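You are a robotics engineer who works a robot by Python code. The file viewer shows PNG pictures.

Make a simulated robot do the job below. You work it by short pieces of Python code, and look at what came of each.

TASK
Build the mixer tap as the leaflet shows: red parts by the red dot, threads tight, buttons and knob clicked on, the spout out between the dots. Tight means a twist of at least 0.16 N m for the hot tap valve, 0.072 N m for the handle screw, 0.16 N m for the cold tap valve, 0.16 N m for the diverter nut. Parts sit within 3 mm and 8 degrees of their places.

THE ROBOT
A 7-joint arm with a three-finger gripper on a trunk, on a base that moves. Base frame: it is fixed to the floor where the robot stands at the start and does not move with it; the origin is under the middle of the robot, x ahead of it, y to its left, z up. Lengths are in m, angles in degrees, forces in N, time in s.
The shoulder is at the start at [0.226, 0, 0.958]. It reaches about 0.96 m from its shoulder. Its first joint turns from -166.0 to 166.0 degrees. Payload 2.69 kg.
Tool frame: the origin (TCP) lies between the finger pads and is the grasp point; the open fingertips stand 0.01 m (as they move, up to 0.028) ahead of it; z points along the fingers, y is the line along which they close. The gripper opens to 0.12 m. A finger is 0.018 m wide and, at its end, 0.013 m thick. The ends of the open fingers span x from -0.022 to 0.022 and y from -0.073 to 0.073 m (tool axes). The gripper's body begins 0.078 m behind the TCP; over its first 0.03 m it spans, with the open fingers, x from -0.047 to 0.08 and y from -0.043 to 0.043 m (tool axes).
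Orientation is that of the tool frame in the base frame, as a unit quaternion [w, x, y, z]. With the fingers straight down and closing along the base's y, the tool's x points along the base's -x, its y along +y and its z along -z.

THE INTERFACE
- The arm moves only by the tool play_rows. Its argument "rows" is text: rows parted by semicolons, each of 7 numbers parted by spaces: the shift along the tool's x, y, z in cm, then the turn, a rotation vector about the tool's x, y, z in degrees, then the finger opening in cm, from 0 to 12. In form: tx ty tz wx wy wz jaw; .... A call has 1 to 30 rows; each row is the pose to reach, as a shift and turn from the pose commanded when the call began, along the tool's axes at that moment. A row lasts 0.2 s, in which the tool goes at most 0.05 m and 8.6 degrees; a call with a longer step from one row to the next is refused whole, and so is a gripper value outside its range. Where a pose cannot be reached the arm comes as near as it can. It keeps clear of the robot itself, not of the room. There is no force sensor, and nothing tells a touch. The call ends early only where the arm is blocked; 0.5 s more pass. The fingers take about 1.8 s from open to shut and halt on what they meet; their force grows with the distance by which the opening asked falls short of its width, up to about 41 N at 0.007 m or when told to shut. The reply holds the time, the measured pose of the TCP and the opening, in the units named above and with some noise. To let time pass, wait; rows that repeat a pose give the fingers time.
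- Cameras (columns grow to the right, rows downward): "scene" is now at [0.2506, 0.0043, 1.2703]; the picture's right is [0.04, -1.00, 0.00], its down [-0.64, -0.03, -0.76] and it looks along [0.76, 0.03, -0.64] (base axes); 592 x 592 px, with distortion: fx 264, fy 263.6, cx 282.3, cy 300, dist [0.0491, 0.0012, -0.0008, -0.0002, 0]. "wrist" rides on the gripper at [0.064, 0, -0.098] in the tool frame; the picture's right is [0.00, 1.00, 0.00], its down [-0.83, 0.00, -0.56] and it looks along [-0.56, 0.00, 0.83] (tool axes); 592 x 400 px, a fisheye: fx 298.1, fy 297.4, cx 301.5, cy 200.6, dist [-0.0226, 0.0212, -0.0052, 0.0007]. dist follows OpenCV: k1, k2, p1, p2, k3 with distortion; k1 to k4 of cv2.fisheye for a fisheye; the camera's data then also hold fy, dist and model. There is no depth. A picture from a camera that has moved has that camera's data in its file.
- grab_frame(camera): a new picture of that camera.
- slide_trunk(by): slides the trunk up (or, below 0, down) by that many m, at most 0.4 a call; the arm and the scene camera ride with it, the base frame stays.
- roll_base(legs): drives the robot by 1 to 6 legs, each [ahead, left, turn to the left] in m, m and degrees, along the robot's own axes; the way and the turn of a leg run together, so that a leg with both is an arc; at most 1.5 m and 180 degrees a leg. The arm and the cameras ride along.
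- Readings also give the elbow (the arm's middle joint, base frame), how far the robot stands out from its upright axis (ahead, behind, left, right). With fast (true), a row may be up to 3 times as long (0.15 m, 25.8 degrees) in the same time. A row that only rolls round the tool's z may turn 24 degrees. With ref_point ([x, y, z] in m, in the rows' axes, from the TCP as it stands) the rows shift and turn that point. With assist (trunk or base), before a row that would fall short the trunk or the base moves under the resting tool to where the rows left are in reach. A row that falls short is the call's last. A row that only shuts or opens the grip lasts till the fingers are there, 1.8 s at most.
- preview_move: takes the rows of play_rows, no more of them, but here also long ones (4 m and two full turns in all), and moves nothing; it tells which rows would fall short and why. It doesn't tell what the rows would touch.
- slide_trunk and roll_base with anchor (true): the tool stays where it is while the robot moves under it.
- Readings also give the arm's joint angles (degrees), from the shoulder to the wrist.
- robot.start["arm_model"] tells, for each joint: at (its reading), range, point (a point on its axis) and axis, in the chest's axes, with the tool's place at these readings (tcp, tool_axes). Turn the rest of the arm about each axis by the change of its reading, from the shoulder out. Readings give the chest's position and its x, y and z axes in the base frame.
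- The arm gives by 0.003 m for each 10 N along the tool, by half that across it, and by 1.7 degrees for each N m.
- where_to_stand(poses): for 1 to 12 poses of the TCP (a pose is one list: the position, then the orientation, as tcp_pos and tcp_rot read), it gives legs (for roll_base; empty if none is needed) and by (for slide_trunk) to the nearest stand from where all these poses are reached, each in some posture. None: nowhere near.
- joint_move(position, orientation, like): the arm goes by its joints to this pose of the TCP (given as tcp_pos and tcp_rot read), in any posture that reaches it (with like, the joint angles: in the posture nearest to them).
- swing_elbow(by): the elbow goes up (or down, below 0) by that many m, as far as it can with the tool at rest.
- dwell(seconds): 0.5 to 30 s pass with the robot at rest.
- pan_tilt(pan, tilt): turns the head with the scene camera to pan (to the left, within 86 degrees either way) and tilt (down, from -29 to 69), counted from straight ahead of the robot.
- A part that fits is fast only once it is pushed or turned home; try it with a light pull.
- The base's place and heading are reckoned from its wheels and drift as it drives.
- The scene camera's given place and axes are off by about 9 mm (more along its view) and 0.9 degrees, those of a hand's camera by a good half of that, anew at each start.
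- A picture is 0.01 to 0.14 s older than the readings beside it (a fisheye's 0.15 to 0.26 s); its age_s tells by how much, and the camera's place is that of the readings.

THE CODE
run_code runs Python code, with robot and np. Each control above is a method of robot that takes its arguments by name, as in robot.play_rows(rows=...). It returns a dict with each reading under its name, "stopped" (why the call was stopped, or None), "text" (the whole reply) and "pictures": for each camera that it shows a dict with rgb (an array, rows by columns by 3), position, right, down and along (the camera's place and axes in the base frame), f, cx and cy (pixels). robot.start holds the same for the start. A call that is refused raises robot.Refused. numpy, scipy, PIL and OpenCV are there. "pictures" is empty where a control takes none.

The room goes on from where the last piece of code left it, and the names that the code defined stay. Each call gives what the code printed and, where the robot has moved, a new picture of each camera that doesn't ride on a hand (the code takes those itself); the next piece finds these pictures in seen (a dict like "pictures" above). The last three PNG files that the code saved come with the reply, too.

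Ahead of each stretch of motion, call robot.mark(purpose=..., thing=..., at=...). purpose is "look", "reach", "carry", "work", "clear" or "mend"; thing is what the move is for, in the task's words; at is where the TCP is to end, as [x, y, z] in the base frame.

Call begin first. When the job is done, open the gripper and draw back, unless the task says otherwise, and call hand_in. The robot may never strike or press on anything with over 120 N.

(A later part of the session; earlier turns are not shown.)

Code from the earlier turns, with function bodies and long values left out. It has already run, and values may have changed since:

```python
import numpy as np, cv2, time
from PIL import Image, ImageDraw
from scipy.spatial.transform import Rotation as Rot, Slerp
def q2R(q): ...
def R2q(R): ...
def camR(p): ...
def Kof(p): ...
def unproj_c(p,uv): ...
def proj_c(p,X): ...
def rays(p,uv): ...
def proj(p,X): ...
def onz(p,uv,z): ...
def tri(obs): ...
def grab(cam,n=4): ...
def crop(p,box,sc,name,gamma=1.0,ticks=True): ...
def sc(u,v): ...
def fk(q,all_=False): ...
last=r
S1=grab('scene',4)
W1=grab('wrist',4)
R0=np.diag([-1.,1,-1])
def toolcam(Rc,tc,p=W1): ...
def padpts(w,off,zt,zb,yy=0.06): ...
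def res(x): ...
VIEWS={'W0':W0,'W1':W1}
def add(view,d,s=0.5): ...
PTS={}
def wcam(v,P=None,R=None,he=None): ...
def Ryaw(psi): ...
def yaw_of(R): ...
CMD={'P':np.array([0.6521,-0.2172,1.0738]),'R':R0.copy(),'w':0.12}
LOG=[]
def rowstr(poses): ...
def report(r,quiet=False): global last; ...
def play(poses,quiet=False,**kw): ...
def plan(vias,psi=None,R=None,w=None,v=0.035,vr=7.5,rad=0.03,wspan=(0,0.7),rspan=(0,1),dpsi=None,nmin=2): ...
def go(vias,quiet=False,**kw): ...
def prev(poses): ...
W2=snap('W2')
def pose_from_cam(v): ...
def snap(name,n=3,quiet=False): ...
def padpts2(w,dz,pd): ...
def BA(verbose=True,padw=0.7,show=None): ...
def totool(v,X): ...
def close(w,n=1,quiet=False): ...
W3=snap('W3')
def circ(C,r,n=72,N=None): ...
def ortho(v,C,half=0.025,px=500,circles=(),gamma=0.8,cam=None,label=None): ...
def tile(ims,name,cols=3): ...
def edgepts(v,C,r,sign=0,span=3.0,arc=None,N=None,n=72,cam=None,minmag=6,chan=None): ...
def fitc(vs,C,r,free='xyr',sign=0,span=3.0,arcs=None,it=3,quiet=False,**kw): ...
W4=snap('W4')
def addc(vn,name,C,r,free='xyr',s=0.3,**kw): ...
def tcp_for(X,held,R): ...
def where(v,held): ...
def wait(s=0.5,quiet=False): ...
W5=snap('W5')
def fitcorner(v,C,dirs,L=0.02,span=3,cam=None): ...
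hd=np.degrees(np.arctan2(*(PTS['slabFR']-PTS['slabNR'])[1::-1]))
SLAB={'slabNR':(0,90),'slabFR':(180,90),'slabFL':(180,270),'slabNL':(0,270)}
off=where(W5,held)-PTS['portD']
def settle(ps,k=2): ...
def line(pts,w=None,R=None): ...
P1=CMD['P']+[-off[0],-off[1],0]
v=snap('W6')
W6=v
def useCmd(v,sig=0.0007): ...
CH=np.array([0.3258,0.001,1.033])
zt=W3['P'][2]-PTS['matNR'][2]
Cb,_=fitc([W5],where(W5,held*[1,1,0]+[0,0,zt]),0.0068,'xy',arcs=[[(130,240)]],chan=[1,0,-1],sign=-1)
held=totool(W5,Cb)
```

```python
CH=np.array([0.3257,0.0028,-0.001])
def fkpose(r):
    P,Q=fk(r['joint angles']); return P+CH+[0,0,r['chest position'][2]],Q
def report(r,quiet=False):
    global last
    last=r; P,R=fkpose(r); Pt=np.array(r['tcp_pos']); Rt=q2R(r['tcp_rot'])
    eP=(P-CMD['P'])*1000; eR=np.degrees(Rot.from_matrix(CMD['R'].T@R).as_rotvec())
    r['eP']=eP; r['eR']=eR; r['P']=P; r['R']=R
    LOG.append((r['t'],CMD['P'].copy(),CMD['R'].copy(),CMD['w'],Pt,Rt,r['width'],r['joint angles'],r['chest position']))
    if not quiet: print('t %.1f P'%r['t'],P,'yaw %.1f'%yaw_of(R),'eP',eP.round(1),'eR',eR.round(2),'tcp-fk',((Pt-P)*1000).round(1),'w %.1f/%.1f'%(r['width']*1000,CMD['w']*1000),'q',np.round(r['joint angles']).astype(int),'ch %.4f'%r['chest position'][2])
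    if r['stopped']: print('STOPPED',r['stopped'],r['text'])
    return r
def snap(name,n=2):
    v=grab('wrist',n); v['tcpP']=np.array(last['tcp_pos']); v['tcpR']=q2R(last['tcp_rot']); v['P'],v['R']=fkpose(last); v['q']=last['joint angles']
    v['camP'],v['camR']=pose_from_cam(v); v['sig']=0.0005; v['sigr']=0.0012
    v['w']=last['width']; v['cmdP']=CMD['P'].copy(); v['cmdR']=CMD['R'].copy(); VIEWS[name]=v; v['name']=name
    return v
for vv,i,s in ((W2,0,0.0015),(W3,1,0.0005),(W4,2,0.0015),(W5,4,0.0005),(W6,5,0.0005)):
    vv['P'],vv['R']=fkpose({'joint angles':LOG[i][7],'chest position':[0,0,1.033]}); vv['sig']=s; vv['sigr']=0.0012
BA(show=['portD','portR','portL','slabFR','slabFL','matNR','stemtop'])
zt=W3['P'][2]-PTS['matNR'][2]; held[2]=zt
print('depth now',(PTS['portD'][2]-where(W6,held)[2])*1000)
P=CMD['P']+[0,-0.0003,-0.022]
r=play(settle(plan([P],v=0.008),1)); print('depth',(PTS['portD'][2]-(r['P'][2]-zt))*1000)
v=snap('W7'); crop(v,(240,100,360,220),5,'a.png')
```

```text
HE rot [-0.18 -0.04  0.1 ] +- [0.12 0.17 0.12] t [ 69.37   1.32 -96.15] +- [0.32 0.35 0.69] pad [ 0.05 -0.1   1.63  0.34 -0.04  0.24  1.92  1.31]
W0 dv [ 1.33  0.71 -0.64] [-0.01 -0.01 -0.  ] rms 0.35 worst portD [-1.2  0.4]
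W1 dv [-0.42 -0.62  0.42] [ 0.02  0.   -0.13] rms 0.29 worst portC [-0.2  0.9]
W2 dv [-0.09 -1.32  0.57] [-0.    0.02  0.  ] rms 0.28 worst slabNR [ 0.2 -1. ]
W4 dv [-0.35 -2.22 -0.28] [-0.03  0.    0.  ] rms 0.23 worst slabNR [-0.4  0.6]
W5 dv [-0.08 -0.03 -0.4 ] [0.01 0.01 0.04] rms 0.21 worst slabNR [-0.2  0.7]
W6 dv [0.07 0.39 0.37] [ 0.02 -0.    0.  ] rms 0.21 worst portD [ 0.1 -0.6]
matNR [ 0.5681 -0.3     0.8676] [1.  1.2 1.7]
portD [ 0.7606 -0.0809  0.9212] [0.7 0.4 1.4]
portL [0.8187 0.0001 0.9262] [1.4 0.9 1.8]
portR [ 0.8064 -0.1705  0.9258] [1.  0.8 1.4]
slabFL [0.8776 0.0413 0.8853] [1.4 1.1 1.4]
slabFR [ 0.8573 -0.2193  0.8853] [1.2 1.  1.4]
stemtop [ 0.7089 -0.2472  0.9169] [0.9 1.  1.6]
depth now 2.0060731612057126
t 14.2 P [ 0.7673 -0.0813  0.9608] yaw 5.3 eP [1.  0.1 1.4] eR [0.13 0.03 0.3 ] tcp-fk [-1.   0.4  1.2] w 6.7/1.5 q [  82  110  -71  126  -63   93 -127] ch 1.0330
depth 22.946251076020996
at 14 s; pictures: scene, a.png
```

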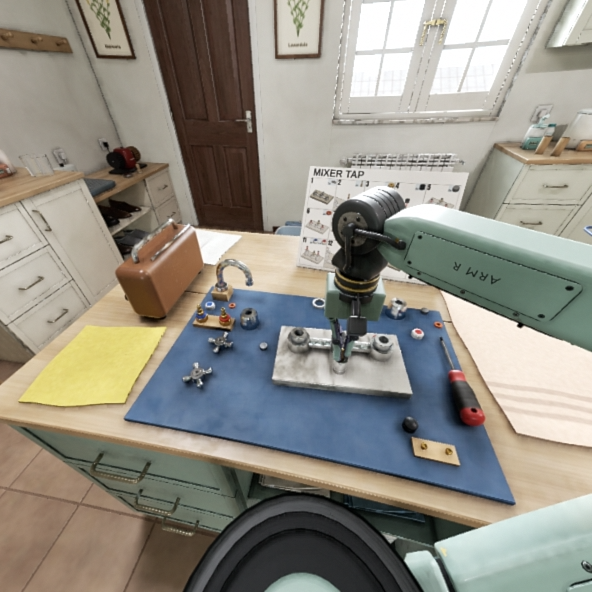

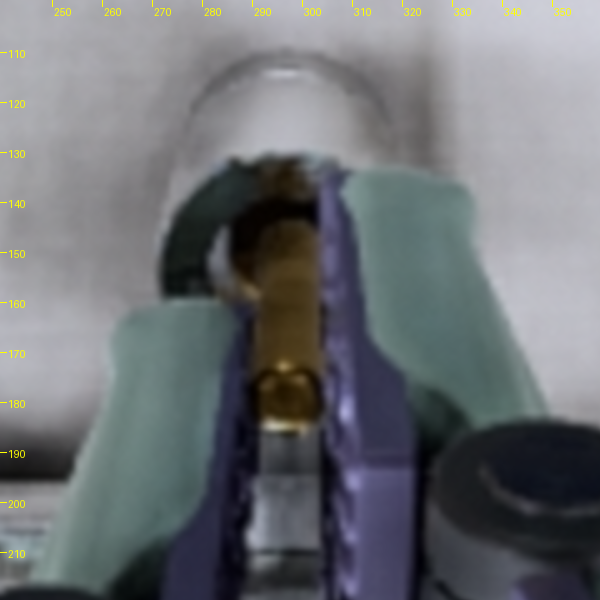

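```python
def down(d,n=2,quiet=False,w=None,dxy=(0,0)):
    P0=CMD['P'].copy(); D=np.array([dxy[0],dxy[1],-d])
    return play(line([P0+D*(k+1)/n for k in range(n)],w=w),quiet)
robot.mark(purpose='work',thing='diverter stem',at=list(CMD['P']+[0,0,-0.003]))
r=down(0.003); print('depth',(PTS['portD'][2]-(r['P'][2]-zt))*1000)
```

```text
t 14.9 P [ 0.7669 -0.0805  0.9608] yaw 5.2 eP [0.6 1.  4.4] eR [ 0.26 -0.21  0.21] tcp-fk [-1.1 -0.1  1.1] w 6.7/1.5 q [  82  110  -71  127  -63   93 -127] ch 1.0333
depth 22.948175327197617
at 15 s; pictures: scene
```

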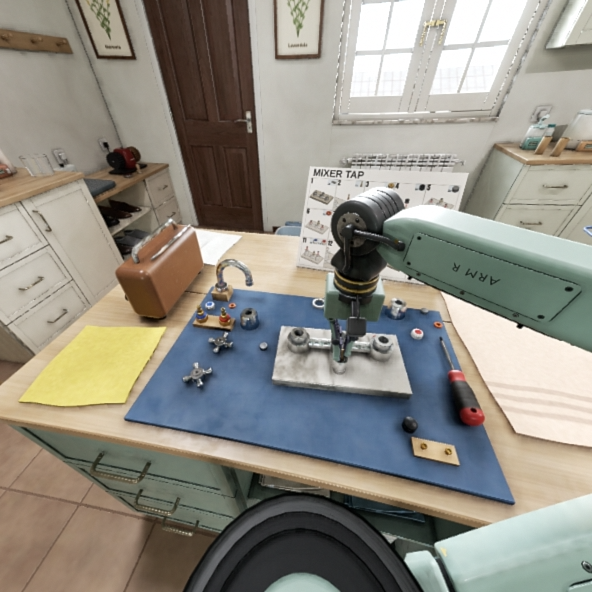

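```python
def bcam(v):
    dv=v.get('dv',np.zeros(6)); return wcam(v,v['P']+dv[:3],Rot.from_rotvec(dv[3:]).as_matrix()@v['R'])
X,e=tri([(bcam(W1),np.array([357.3,299.8])),(bcam(W4),np.array([278,290.]))]); print(X,e)
PTS['nut']=X
tile([ortho(v,X,0.025,cam=bcam(v),circles=[(X,0.014),(X,0.0035)]) for v in (W1,W4,W5)],'a.png')
```

```text
[ 0.9731 -0.1238  0.8777] [array([ 0. , -0.2]), array([-0. ,  0.3])]
at 15 s; pictures: a.png
```

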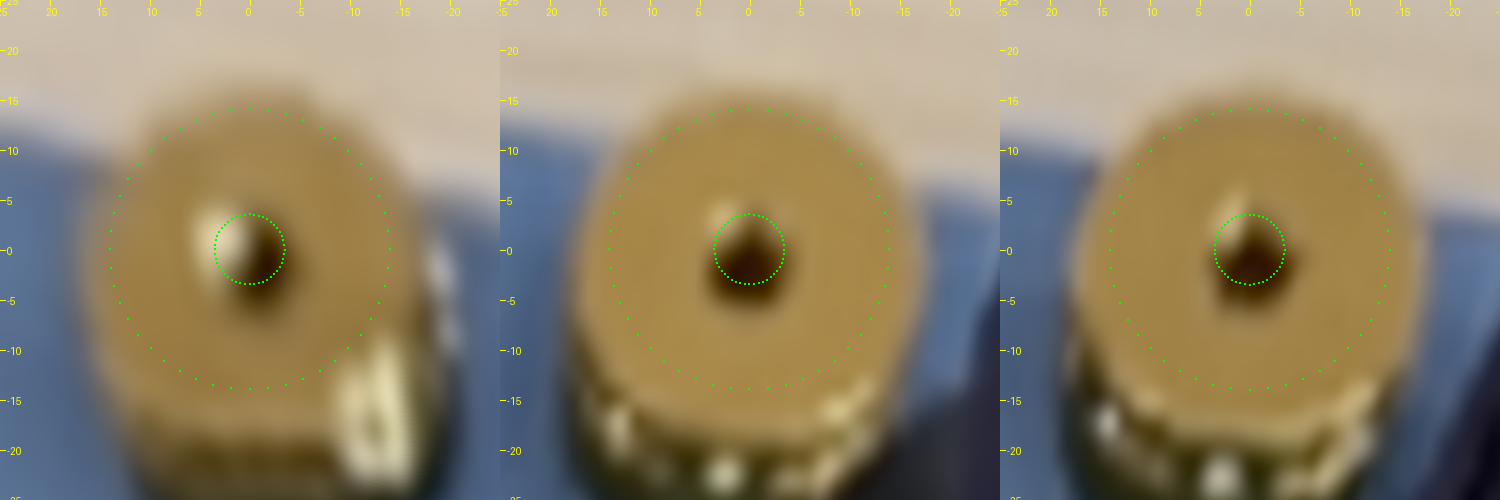

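```python
pc=(PTS['portR']+PTS['portL'])/2; print(pc, PTS['portC'], np.linalg.norm(pc[:2]-PTS['portD'][:2]))
def ov(v,box,sc,circles,gamma=0.8,cam=None):
    c=cam or bcam(v); im=crop(v,box,sc,None,gamma); d=ImageDraw.Draw(im)
    for cc in circles:
        for u in proj(c,circ(cc[0],cc[1],48)):
            a,b=(u[0]-int(box[0])+.5)*sc-.5,(u[1]-int(box[1])+.5)*sc-.5; d.rectangle([a-1,b-1,a,b],fill=cc[2] if len(cc)>2 else 'lime')
    return im
def at(p,z): return np.array([p[0],p[1],z])
cs=[(at(pc,0.9285),0.0125),(at(pc,0.9285),0.011),(at(pc,0.9195),0.0185,'red'),(at(pc,0.9195),0.0125,'red'),(at(PTS['portL'],0.9262),0.0168),(at(PTS['portL'],0.914),0.0235,'red')]
tile([ov(W2,(465,225,575,295),8,cs),ov(W1,(385,215,440,270),10,cs)],'a.png')
```

```text
[ 0.8125 -0.0852  0.926 ] [ 0.8108 -0.0873  0.9296] 0.052134313727252586
at 15 s; pictures: a.png
```

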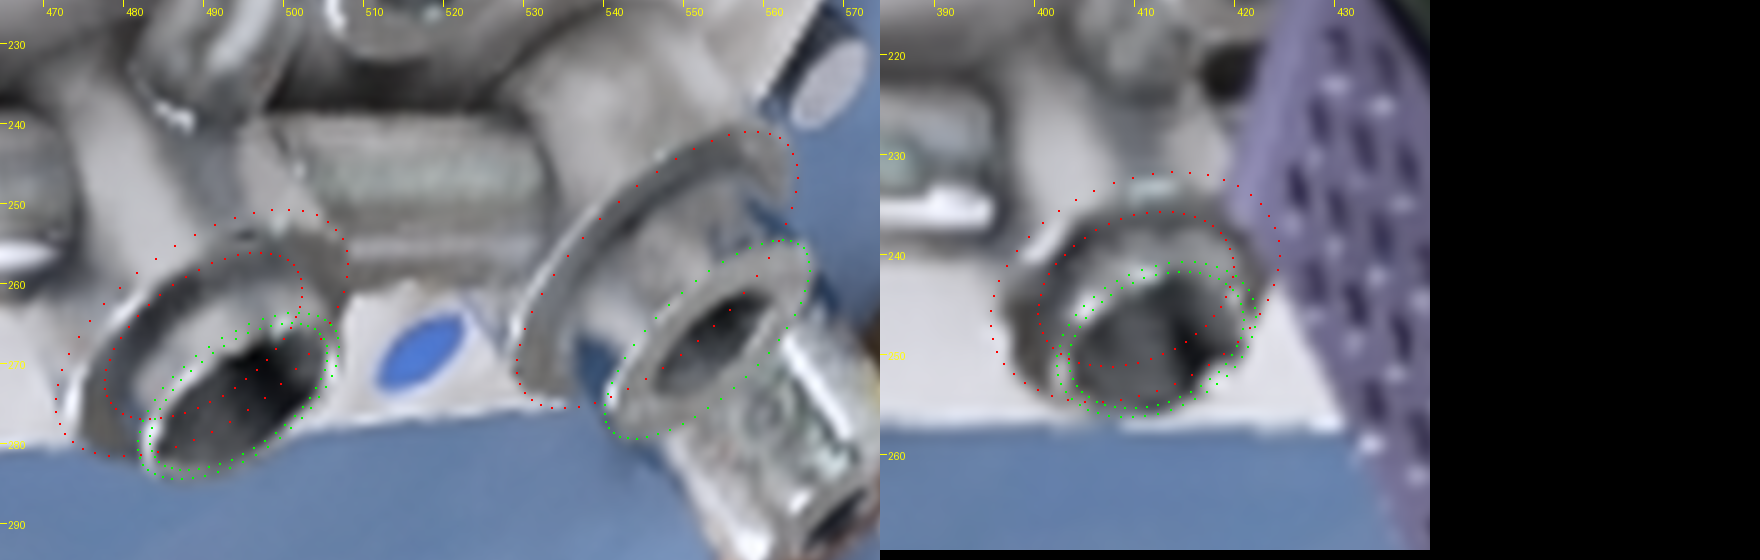

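```python
def chain(*parts):
    """parts: functions that plan from the end of the one before"""
    sv={k:(v.copy() if hasattr(v,'copy') else v) for k,v in CMD.items()}; out=[]
    for f in parts:
        ps=f(); out+=ps; CMD['P'],CMD['R'],CMD['w']=np.array(ps[-1][0]),ps[-1][1],ps[-1][2]
    CMD.update(sv); return out
PTS['portC']=at(pc,0.9285)
PTS['nut']=np.array([0.9718,-0.1238,0.8777])
robot.mark(purpose='clear',thing='diverter stem',at=list(CMD['P']+[0,0,0.005]))
play(line([CMD['P']+[0,0,0.003],CMD['P']+[0,0,0.0045]],w=0.02))
hov=at(PTS['nut'],0.931)
robot.mark(purpose='reach',thing='diverter nut',at=list(at(hov,0.901)))
ps=settle(plan([at(CMD['P'],1.0),at(hov+[-0.02,0,0],0.995),hov],psi=0,w=0.05,rad=0.04,rspan=(0.2,1)),2); prev(ps); play(ps)
v=snap('N1'); crop(v,(100,0,500,400),2.5,'a.png')
tile([ortho(v,PTS['nut'],0.03,circles=[(PTS['nut'],0.0175),(PTS['nut'],0.0042)])],'b.png')
```

```text
t 15.6 P [ 0.7657 -0.081   0.9611] yaw 5.2 eP [-0.6  0.4  0.2] eR [-0.17 -0.24  0.21] tcp-fk [ 0.1 -0.6  0.6] w 20.1/20.0 q [  83  109  -71  127  -63   93 -127] ch 1.0329
every row is in reach
t 18.5 P [ 0.9707 -0.1222  0.93  ] yaw 0.2 eP [-1.1  1.6 -1. ] eR [-0.1   0.1   0.19] tcp-fk [-0.5 -0.6  0.4] w 50.0/50.0 q [  57  105  -87   86  -75   94 -150] ch 1.0336
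at 19 s; pictures: scene, a.png, b.png
```

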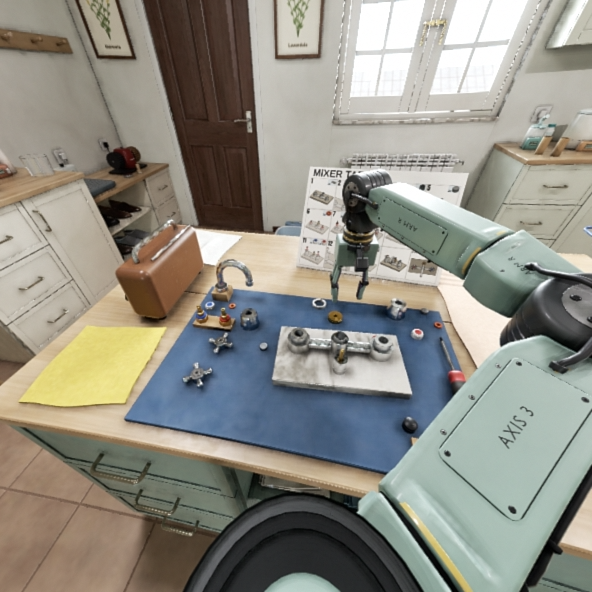

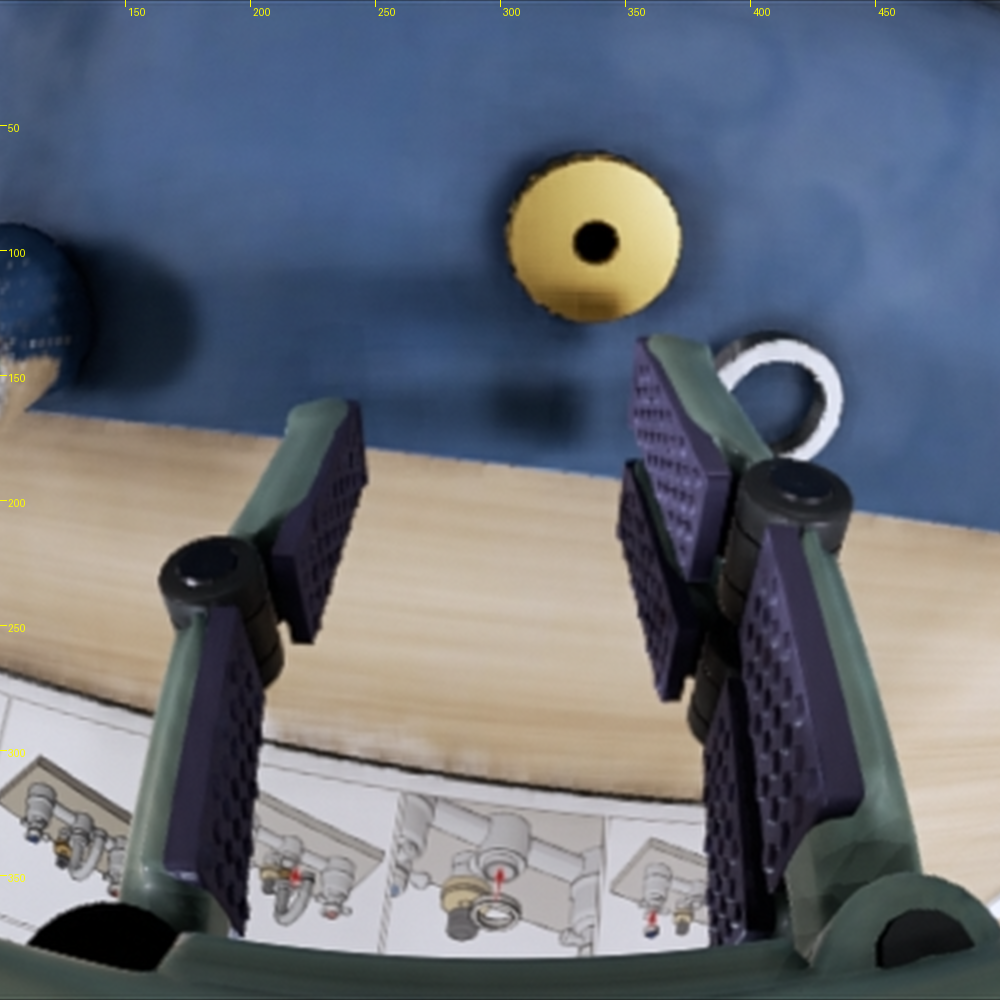

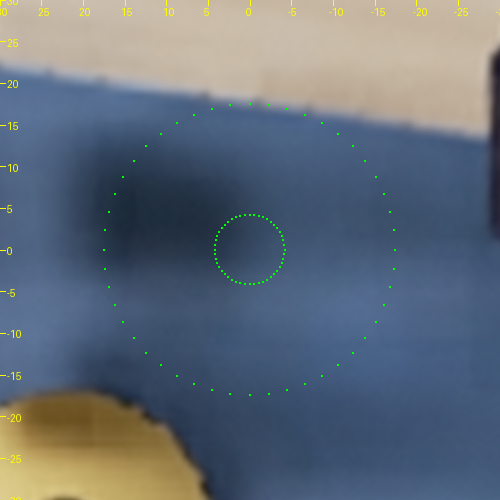

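```python
N1=snap('N1',3)
X=onz(wcam(N1),(338.3,96.5),0.8777); print(X)
C,r_=fitc([N1],X,0.0175,chan=[1,0,-1],sign=-1); C2,r2=fitc([N1],X,0.0045,sign=1)
Sx=grab('scene',3)
tile([crop(S1,(190,250,490,480),2.6,None),crop(Sx,(190,250,490,480),2.6,None)],'a.png')
tile([ortho(N1,C,0.025,circles=[(C,r_),(C2,r2)]),crop(N1,(240,300,400,390),5,None,ticks=False).rotate(180)],'b.png')
```

```text
[ 0.9372 -0.1015  0.8777]
fit C [ 0.937  -0.1017  0.8777] r 17.84 n 72 med px 0.16
fit C [ 0.9373 -0.1017  0.8777] r 4.71 n 72 med px 0.12
at 19 s; pictures: a.png, b.png
```

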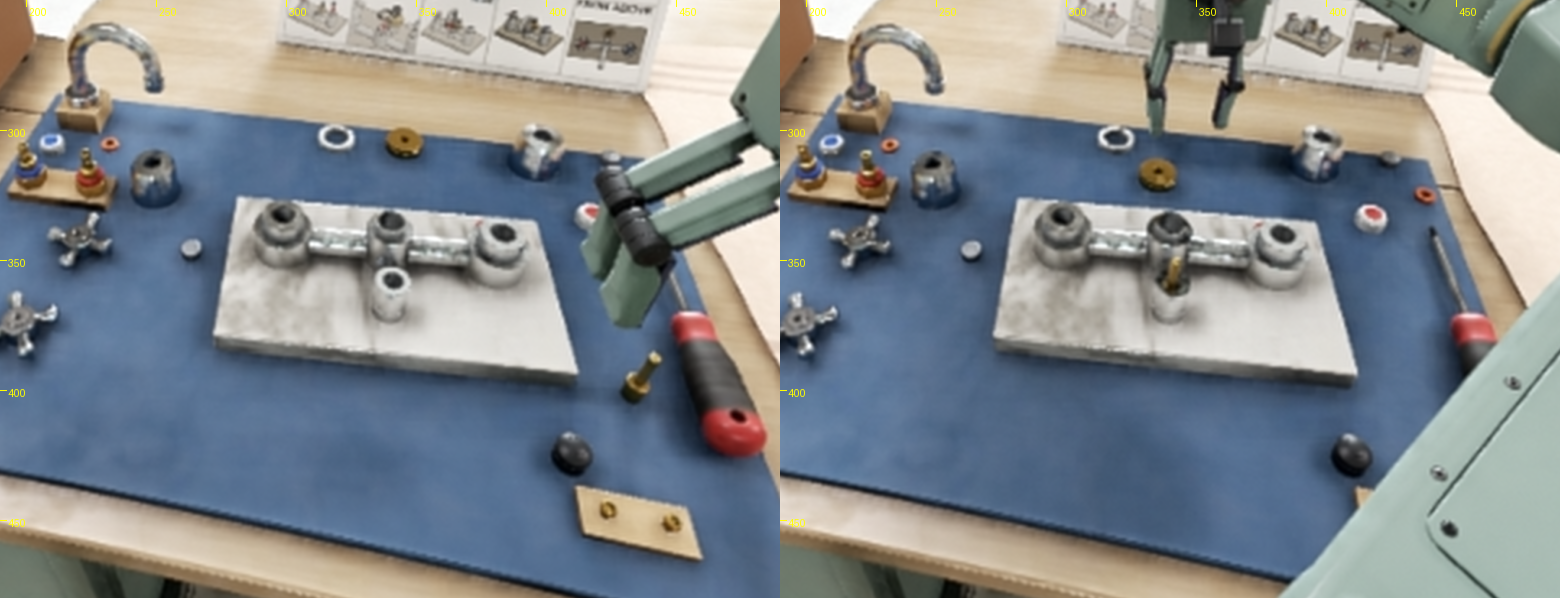

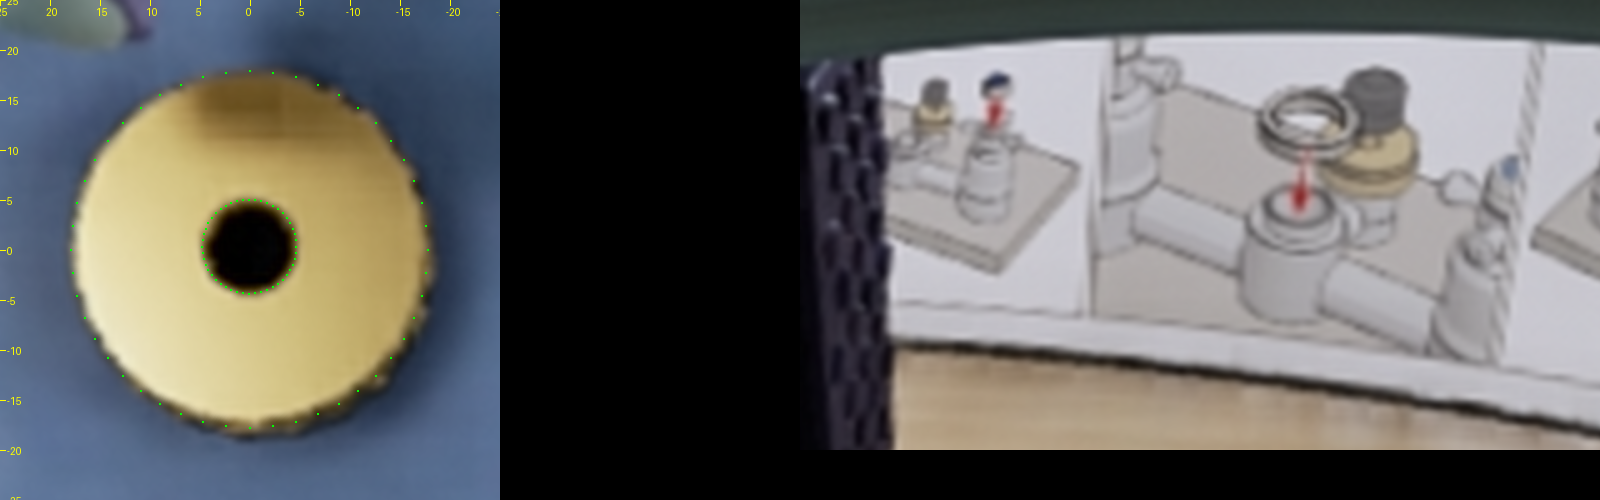

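```python
PTS['nut']=C2.copy()
g=at(C2,0.902)
robot.mark(purpose='reach',thing='diverter nut',at=list(g))
ps=settle(plan([at(g,0.925),g],psi=-14,w=0.046,v=0.02,rad=0.02,rspan=(0,0.8)),2); prev(ps); play(ps)
v=N2=snap('N2')
a=fitc([v],C2,0.0047,'xy',sign=1,span=4)
Cn,rn=fitc([N1,v],C2,0.0047,'xyzr',sign=1,span=4)
print(totool(v,a[0])*1000)
tile([ortho(v,Cn,0.03,circles=[(Cn,0.0178),(Cn,rn)]),crop(v,(210,100,400,290),3,None)],'a.png')
```

```text
every row is in reach
t 20.0 P [ 0.9393 -0.0983  0.908 ] yaw -13.7 eP [2.  3.4 6. ] eR [-0.77  0.07  0.25] tcp-fk [-0.6 -0.6  0.9] w 46.9/46.0 q [  60  103  -86   96  -76   93 -158] ch 1.0343
fit C [ 0.9399 -0.1051  0.8777] r 4.70 n 15 med px 0.44
fit C [ 0.9365 -0.1021  0.8808] r 4.61 n 76 med px 0.12
[ 0.9417 -7.1591 30.1967]
at 20 s; pictures: scene, a.png
```

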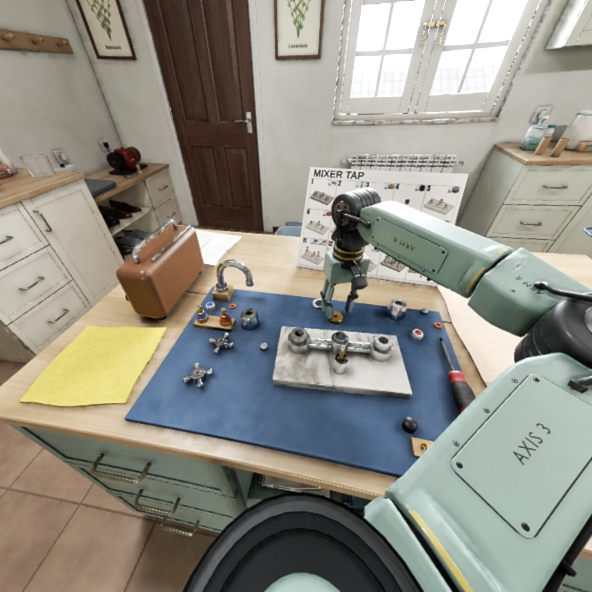

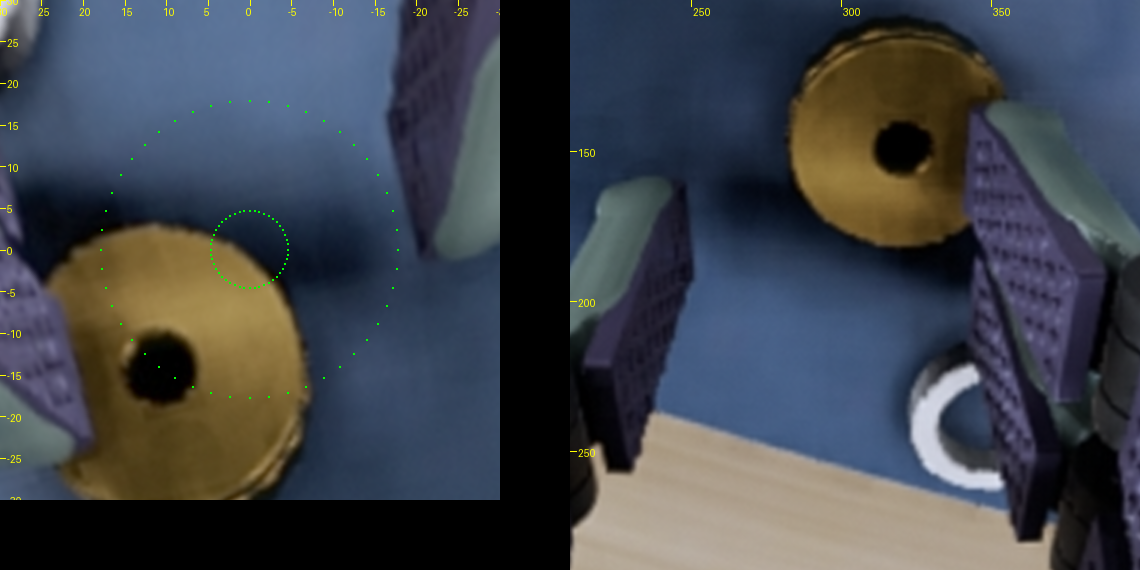

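```python
X=onz(wcam(N2),(320.5,148.7),0.880); C2,r2=fitc([N2],X,0.0046,sign=1); C,r_=fitc([N2],C2,0.0175,chan=[1,0,-1],sign=-1,arcs=[[(-130,30)]])
g=at(C2,0.9135)
robot.mark(purpose='mend',thing='diverter nut',at=list(g))
ps=settle(plan([at(CMD['P'],0.916),g],w=0.048,v=0.012,rad=0.004),2); play(ps)
v=N3=snap('N3')
Cn,rn=fitc([v],C2,0.0046,sign=1,span=4); fitc([v],Cn,0.0175,chan=[1,0,-1],sign=-1,arcs=[[(-70,30),(150,260)]])
print(totool(v,Cn)*1000)
tile([ortho(v,Cn,0.03,circles=[(Cn,0.0175),(Cn,rn)]),crop(v,(210,100,400,290),3,None)],'a.png')
```

```text
fit C [ 0.9227 -0.0911  0.88  ] r 4.59 n 72 med px 0.31
fit C [ 0.9212 -0.0905  0.88  ] r 18.51 n 33 med px 0.37
t 21.3 P [ 0.9239 -0.0908  0.9144] yaw -14.2 eP [1.2 0.3 0.9] eR [ 0.1  -0.25 -0.2 ] tcp-fk [ 0.1 -0.7  0.4] w 47.9/48.0 q [  62  104  -85  100  -76   93 -156] ch 1.0341
fit C [ 0.9222 -0.0922  0.88  ] r 4.57 n 72 med px 0.34
fit C [ 0.9221 -0.0923  0.88  ] r 17.46 n 41 med px 0.18
[ 2.1499 -0.826  34.3555]
at 21 s; pictures: scene, a.png
```

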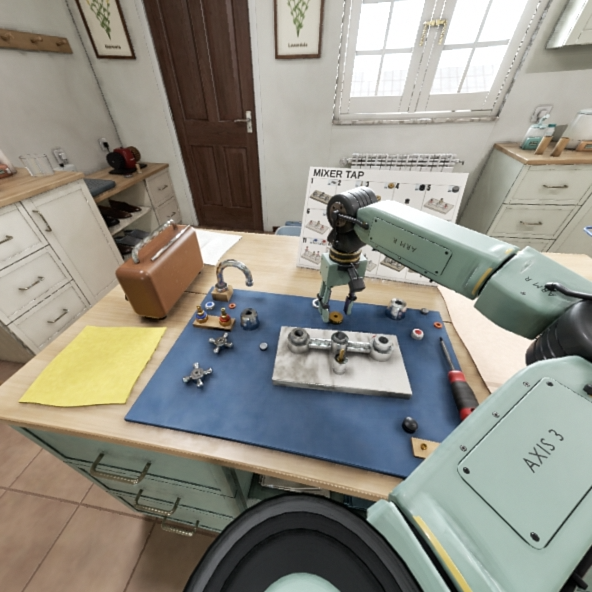

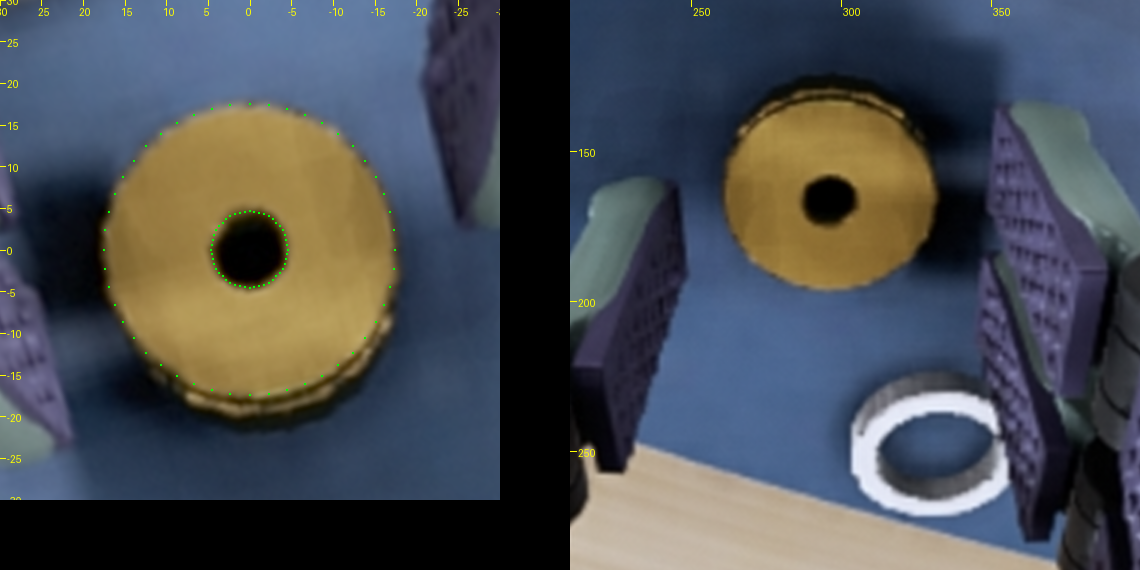

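```python
PTS['nut']=Cn.copy()
g=at(Cn,0.9033)-N3['P']+CMD['P']
robot.mark(purpose='reach',thing='diverter nut',at=list(g))
ps=plan([g],w=0.044,v=0.006); ps.append((g,ps[-1][1],0.029)); play(ps)
v=N4=snap('N4')
Cn,rn=fitc([v],Cn,0.0046,sign=1,span=4); fitc([v],Cn,0.0175,chan=[1,0,-1],sign=-1,arcs=[[(-40,60),(160,260)]])
held=totool(v,Cn); print(held*1000)
tile([ortho(v,Cn,0.03,circles=[(Cn,0.0175),(Cn,rn)]),crop(v,(210,100,400,290),3,None)],'a.png')
```

```text
t 23.4 P [ 0.9213 -0.0913  0.9031] yaw -14.2 eP [0.3 1.2 0.7] eR [ 0.04 -0.16 -0.25] tcp-fk [ 0.1 -1.4  0.5] w 34.7/29.0 q [  62  103  -86  100  -76   92 -155] ch 1.0341
fit C [ 0.9218 -0.0907  0.88  ] r 4.74 n 72 med px 0.17
fit C [ 0.9215 -0.0908  0.88  ] r 17.39 n 42 med px 0.19
[-0.4828  0.4577 23.0901]
at 23 s; pictures: scene, a.png
```

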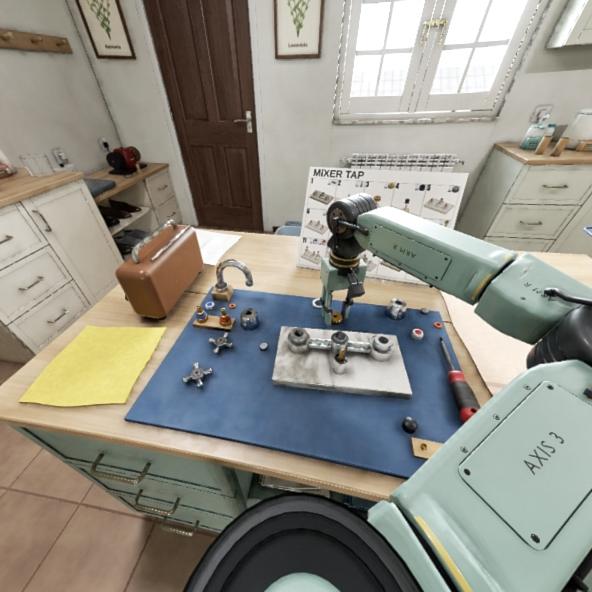

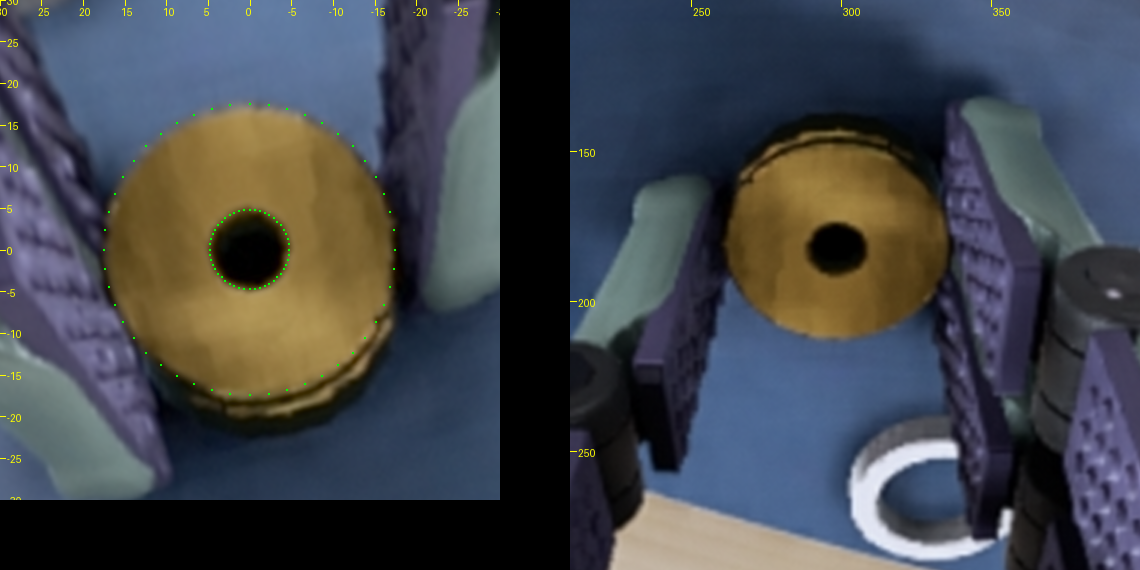

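```python
D=PTS['portD']; hov=np.array([D[0]+0.016,D[1]+0.008,0.993])
robot.mark(purpose='carry',thing='diverter nut',at=[D[0],D[1],0.955])
ps=settle(plan([at(CMD['P'],0.995),hov],psi=-30,rad=0.05,rspan=(0.3,1)),2); prev(ps); play(ps)
v=N5=snap('N5')
PTS['stemin']=at(D,0.9472)
tile([ov(v,(230,80,370,230),5,[(PTS['stemin'],0.0033),(D,0.0076),(D,0.0128)]),crop(v,(0,0,592,400),1.4,None)],'a.png')
```

```text
every row is in reach
t 25.8 P [ 0.7769 -0.0736  0.9931] yaw -30.2 eP [ 0.3 -0.7  0.1] eR [ 0.02  0.04 -0.15] tcp-fk [-0.6  0.2  0.5] w 34.7/29.0 q [  78  107  -66  122  -62  100 -160] ch 1.0337
at 26 s; pictures: scene, a.png
```

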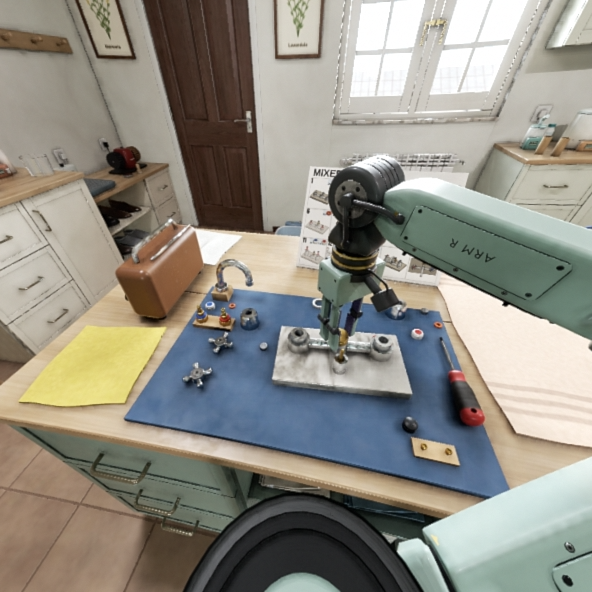

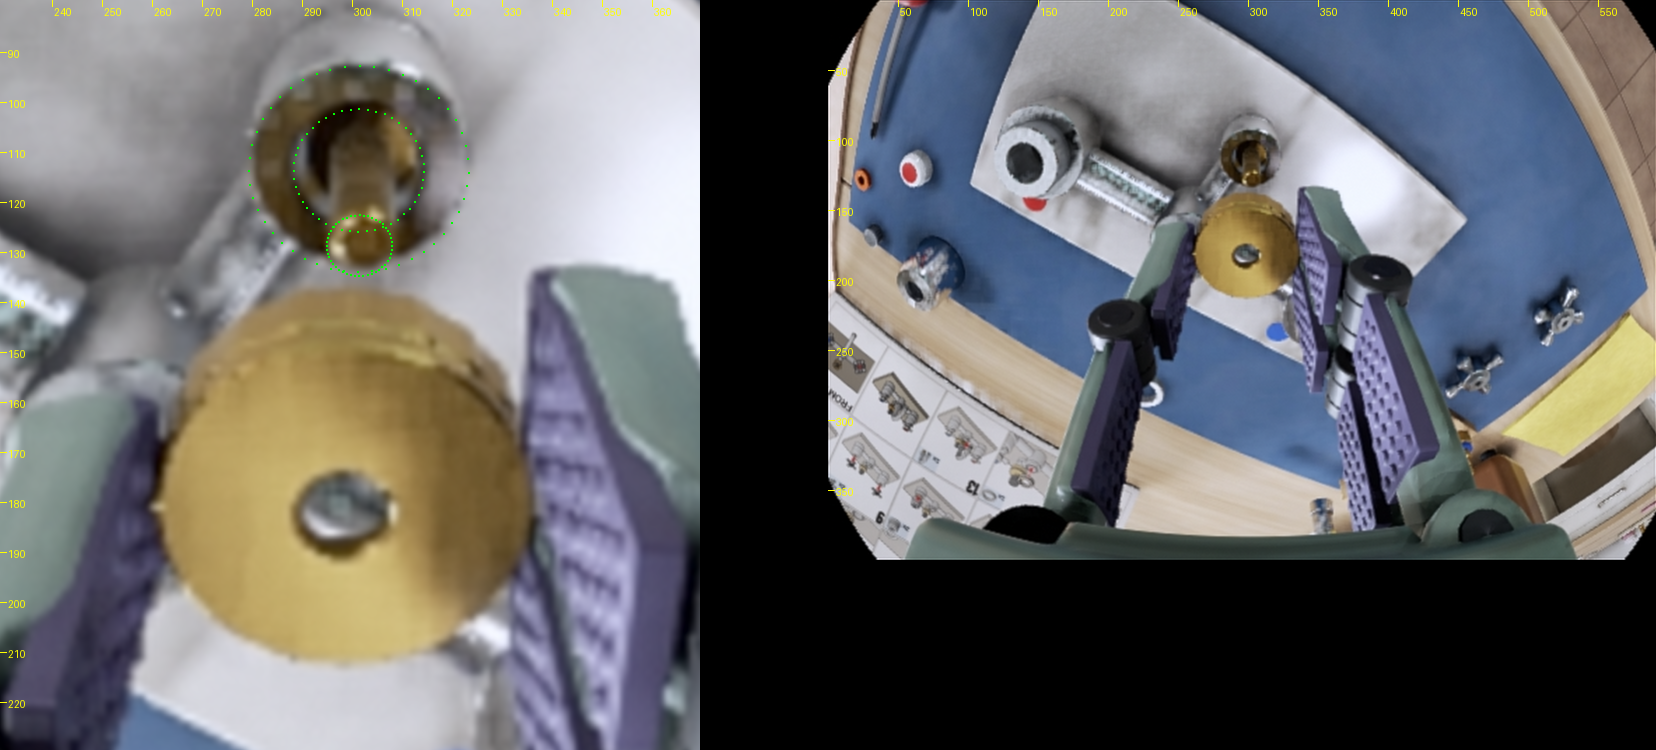

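```python
KNOWN={'portR':(0.0097,dict(sign=1)),'portL':(0.0096,dict(sign=1)),'redbtn':(0.007,dict(chan=[-1,1,0],sign=1)),'reddot':(0.007,dict(chan=[-1,1,0],sign=1)),'bluedot':(0.007,dict(chan=[1,0,-1],sign=1))}
def auto(vn,names,span=4):
    v=VIEWS[vn]
    for k in names:
        if k in SLAB:
            a,b=SLAB[k]; C=fitcorner(v,PTS[k],(hd+a,hd+b),L=0.012); print(k,((C-PTS[k])*1000).round(1)); add(vn,{k:proj(wcam(v),C)[0]},0.4 if 'F' in k else 0.8)
        else:
            r_,kw=KNOWN[k]; C,r2=addc(vn,k,PTS[k],r_,span=span,quiet=True,**kw); print(k,((C-PTS[k])*1000).round(1),'r %.2f'%(r2*1000))
auto('N5',['portR','redbtn','slabFR','slabNL'])
addc('N5','portD',D,0.0128,sign=1,arcs=[[(150,330)]],s=0.5)
BA(show=['portD','portR','portL','slabFR','slabFL','matNR'])
Cs=onz(bcam(N5),(301.6,126.7),0.9472); print('stem top',(Cs-PTS['portD'])*1000)
Cn,rn=fitc([N5],where(N5,held),0.0175,chan=[1,0,-1],sign=-1,arcs=[[(-20,80)]],free='xy'); print(totool(N5,Cn)*1000)
```

```text
portR [ 0.3 -0.5  0. ] r 9.92
redbtn [ 1.6 -1.2  0. ] r 7.15
slabFR [ 1.2 -0.8  0. ]
slabNL [-1.  -1.3  0. ]
fit C [ 0.7598 -0.0815  0.9212] r 12.34 n 37 med px 0.23
HE rot [-0.22 -0.23  0.08] +- [0.12 0.14 0.12] t [ 69.6    1.22 -95.74] +- [0.3  0.34 0.66] pad [ 0.03 -0.09  1.83  0.27 -0.05  0.28  1.91  1.23]
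N5 dv [ 0.17  0.14 -0.13] [ 0.04  0.03 -0.1 ] rms 0.37 worst portD [-0.1  0.8]
W0 dv [ 1.38  0.62 -1.32] [-0.01 -0.01 -0.01] rms 0.34 worst portD [-1.2  0.5]
W1 dv [-0.87 -0.66  0.47] [ 0.01  0.01 -0.12] rms 0.3 worst portC [-0.2  0.9]
W2 dv [-0.19 -1.26  0.82] [-0.    0.02  0.  ] rms 0.25 worst slabNR [ 0.2 -0.8]
W4 dv [-0.53 -2.31 -0.22] [-0.04 -0.01  0.03] rms 0.25 worst slabNR [-0.4  0.5]
W5 dv [-0.16 -0.11 -0.32] [ 0.   -0.    0.08] rms 0.21 worst slabNR [-0.3  0.5]
W6 dv [0.03 0.32 0.46] [ 0.01 -0.01  0.03] rms 0.27 worst portD [-0.  -0.9]
matNR [ 0.5684 -0.2999  0.8676] [1.  1.2 1.6]
portD [ 0.7604 -0.081   0.9217] [0.6 0.4 1.3]
portL [ 0.8183 -0.0002  0.927 ] [1.3 0.9 1.7]
portR [ 0.8064 -0.1703  0.9261] [0.8 0.7 1.3]
slabFL [0.8779 0.0414 0.8855] [1.3 1.1 1.3]
slabFR [ 0.8579 -0.2192  0.8856] [1.1 0.9 1.3]
stem top [-0.6485 -0.2128 25.4707]
fit C [ 0.7766 -0.0732  0.97  ] r 17.50 n 21 med px 0.14
[ 0.0088  0.4753 23.0904]
at 26 s; pictures: none, as the robot has not moved
```

```python
D=PTS['portD'].copy(); held=np.array([0,0.00045,0.0231])
P=at(tcp_for(D,held,CMD['R']),0.961)-[0.0003,0,0]
ps=settle(plan([at(P,0.988),P],v=0.01,rad=0.008),1); play(ps)
v=N6=snap('N6')
print((where(v,held)-D)*1000)
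tile([ov(v,(230,100,370,230),5,[(PTS['stemin'],0.0033),(D,0.0128)])],'a.png')
```

```text
t 27.5 P [ 0.7614 -0.0809  0.9616] yaw -30.2 eP [1.  0.5 0.6] eR [ 0.12 -0.03 -0.18] tcp-fk [ 0.8 -1.1 -0.3] w 34.7/29.0 q [  82  105  -68  127  -65   97 -160] ch 1.0318
[ 0.7654  0.4681 16.8091]
at 28 s; pictures: scene, a.png
```

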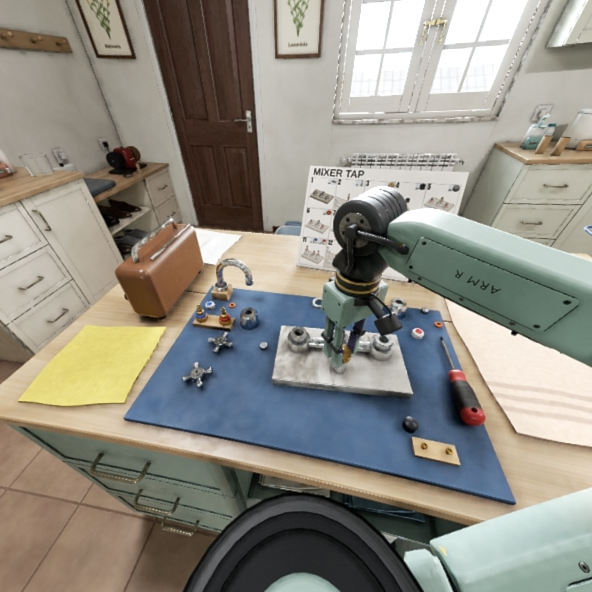

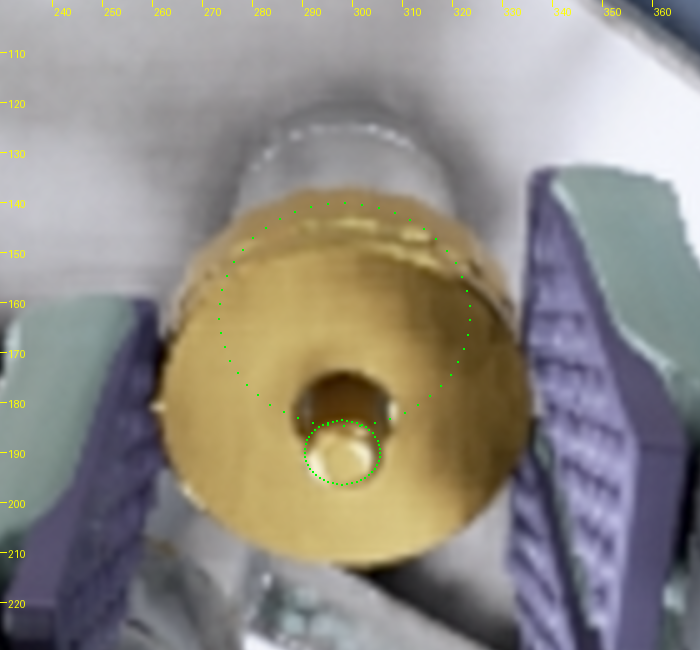

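```python
r=down(0.009,4,dxy=(-0.0006,-0.0003)); print('top above port',(r['P'][2]-0.0231-D[2])*1000)
```

```text
t 28.6 P [ 0.76   -0.0815  0.9539] yaw -30.1 eP [0.3 0.2 1.9] eR [ 0.2   0.1  -0.07] tcp-fk [-0.  -0.5  1.1] w 34.7/29.0 q [  82  104  -69  128  -66   97 -160] ch 1.0321
top above port 9.094965557669754
at 29 s; pictures: scene
```

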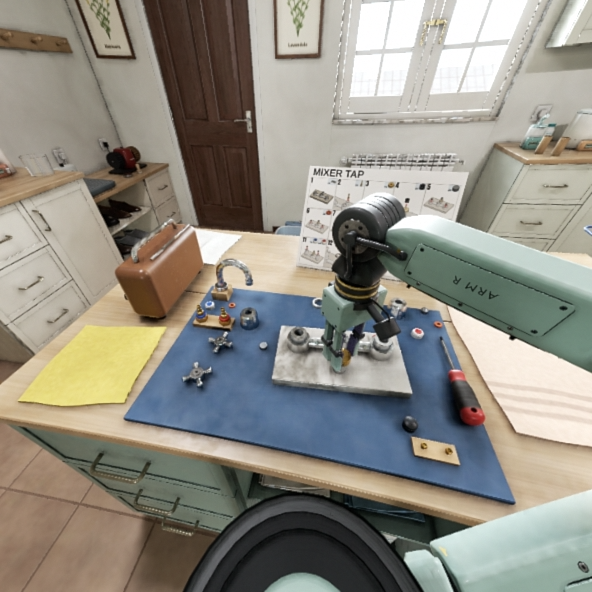

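```python
def rollposes(deg,dz=0.0,step=20,w=None,dxy=(0,0),ease=True):
    n=int(np.ceil(abs(deg)/step)); f=np.ones(n+(1 if ease and n>1 else 0))
    if len(f)>n: f[0]=f[-1]=0.5
    f=np.cumsum(f)/f.sum()
    return [(CMD['P']+np.array([dxy[0],dxy[1],dz])*u,CMD['R']@Rot.from_rotvec([0,0,np.radians(deg*u)]).as_matrix(),CMD['w'] if w is None else w) for u in f]
def turn(deg,dz=0.0,step=20,quiet=False,**kw): return play(rollposes(deg,dz,step,**kw),quiet)
robot.mark(purpose='work',thing='diverter nut',at=list(CMD['P']+[0,0,-0.003]))
try: r=turn(90,-0.001,step=18)
except robot.Refused as e: print('refused',e)
```

```text
t 30.2 P [ 0.76   -0.0808  0.9531] yaw 59.7 eP [0.2 0.8 2.1] eR [ 0.27  0.04 -0.34] tcp-fk [-0.4 -0.7  1.5] w 34.7/29.0 q [ 83 109 -72 128 -64  92 -72] ch 1.0334
at 30 s; pictures: scene
```

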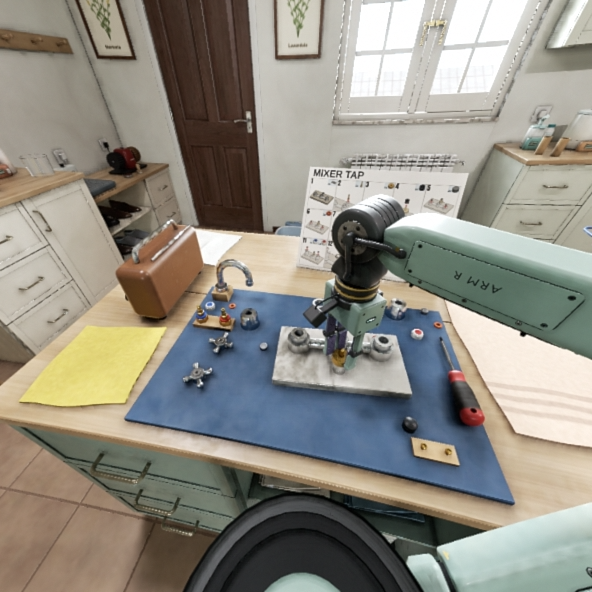

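```python
r=turn(110,-0.0007,step=22,w=0.0322)
v=N7=snap('N7')
Cn,rn=fitc([v],where(v,held),0.0175,chan=[1,0,-1],sign=-1,arcs=[[(130,230)]],free='xy'); print(totool(v,Cn)*1000)
tile([crop(v,(0,0,592,400),1.6,None)],'a.png')
```

```text
t 31.7 P [ 0.7612 -0.0804  0.9505] yaw 169.7 eP [1.5 1.3 0.2] eR [ 0.03  0.24 -0.32] tcp-fk [-0.6 -1.   1.5] w 34.4/32.2 q [ 84 111 -73 128 -63  90  37] ch 1.0346
fit C [ 0.7595 -0.0809  0.9274] r 17.50 n 21 med px 0.13
[-1.9155  0.1774 23.092 ]
at 32 s; pictures: scene, a.png
```

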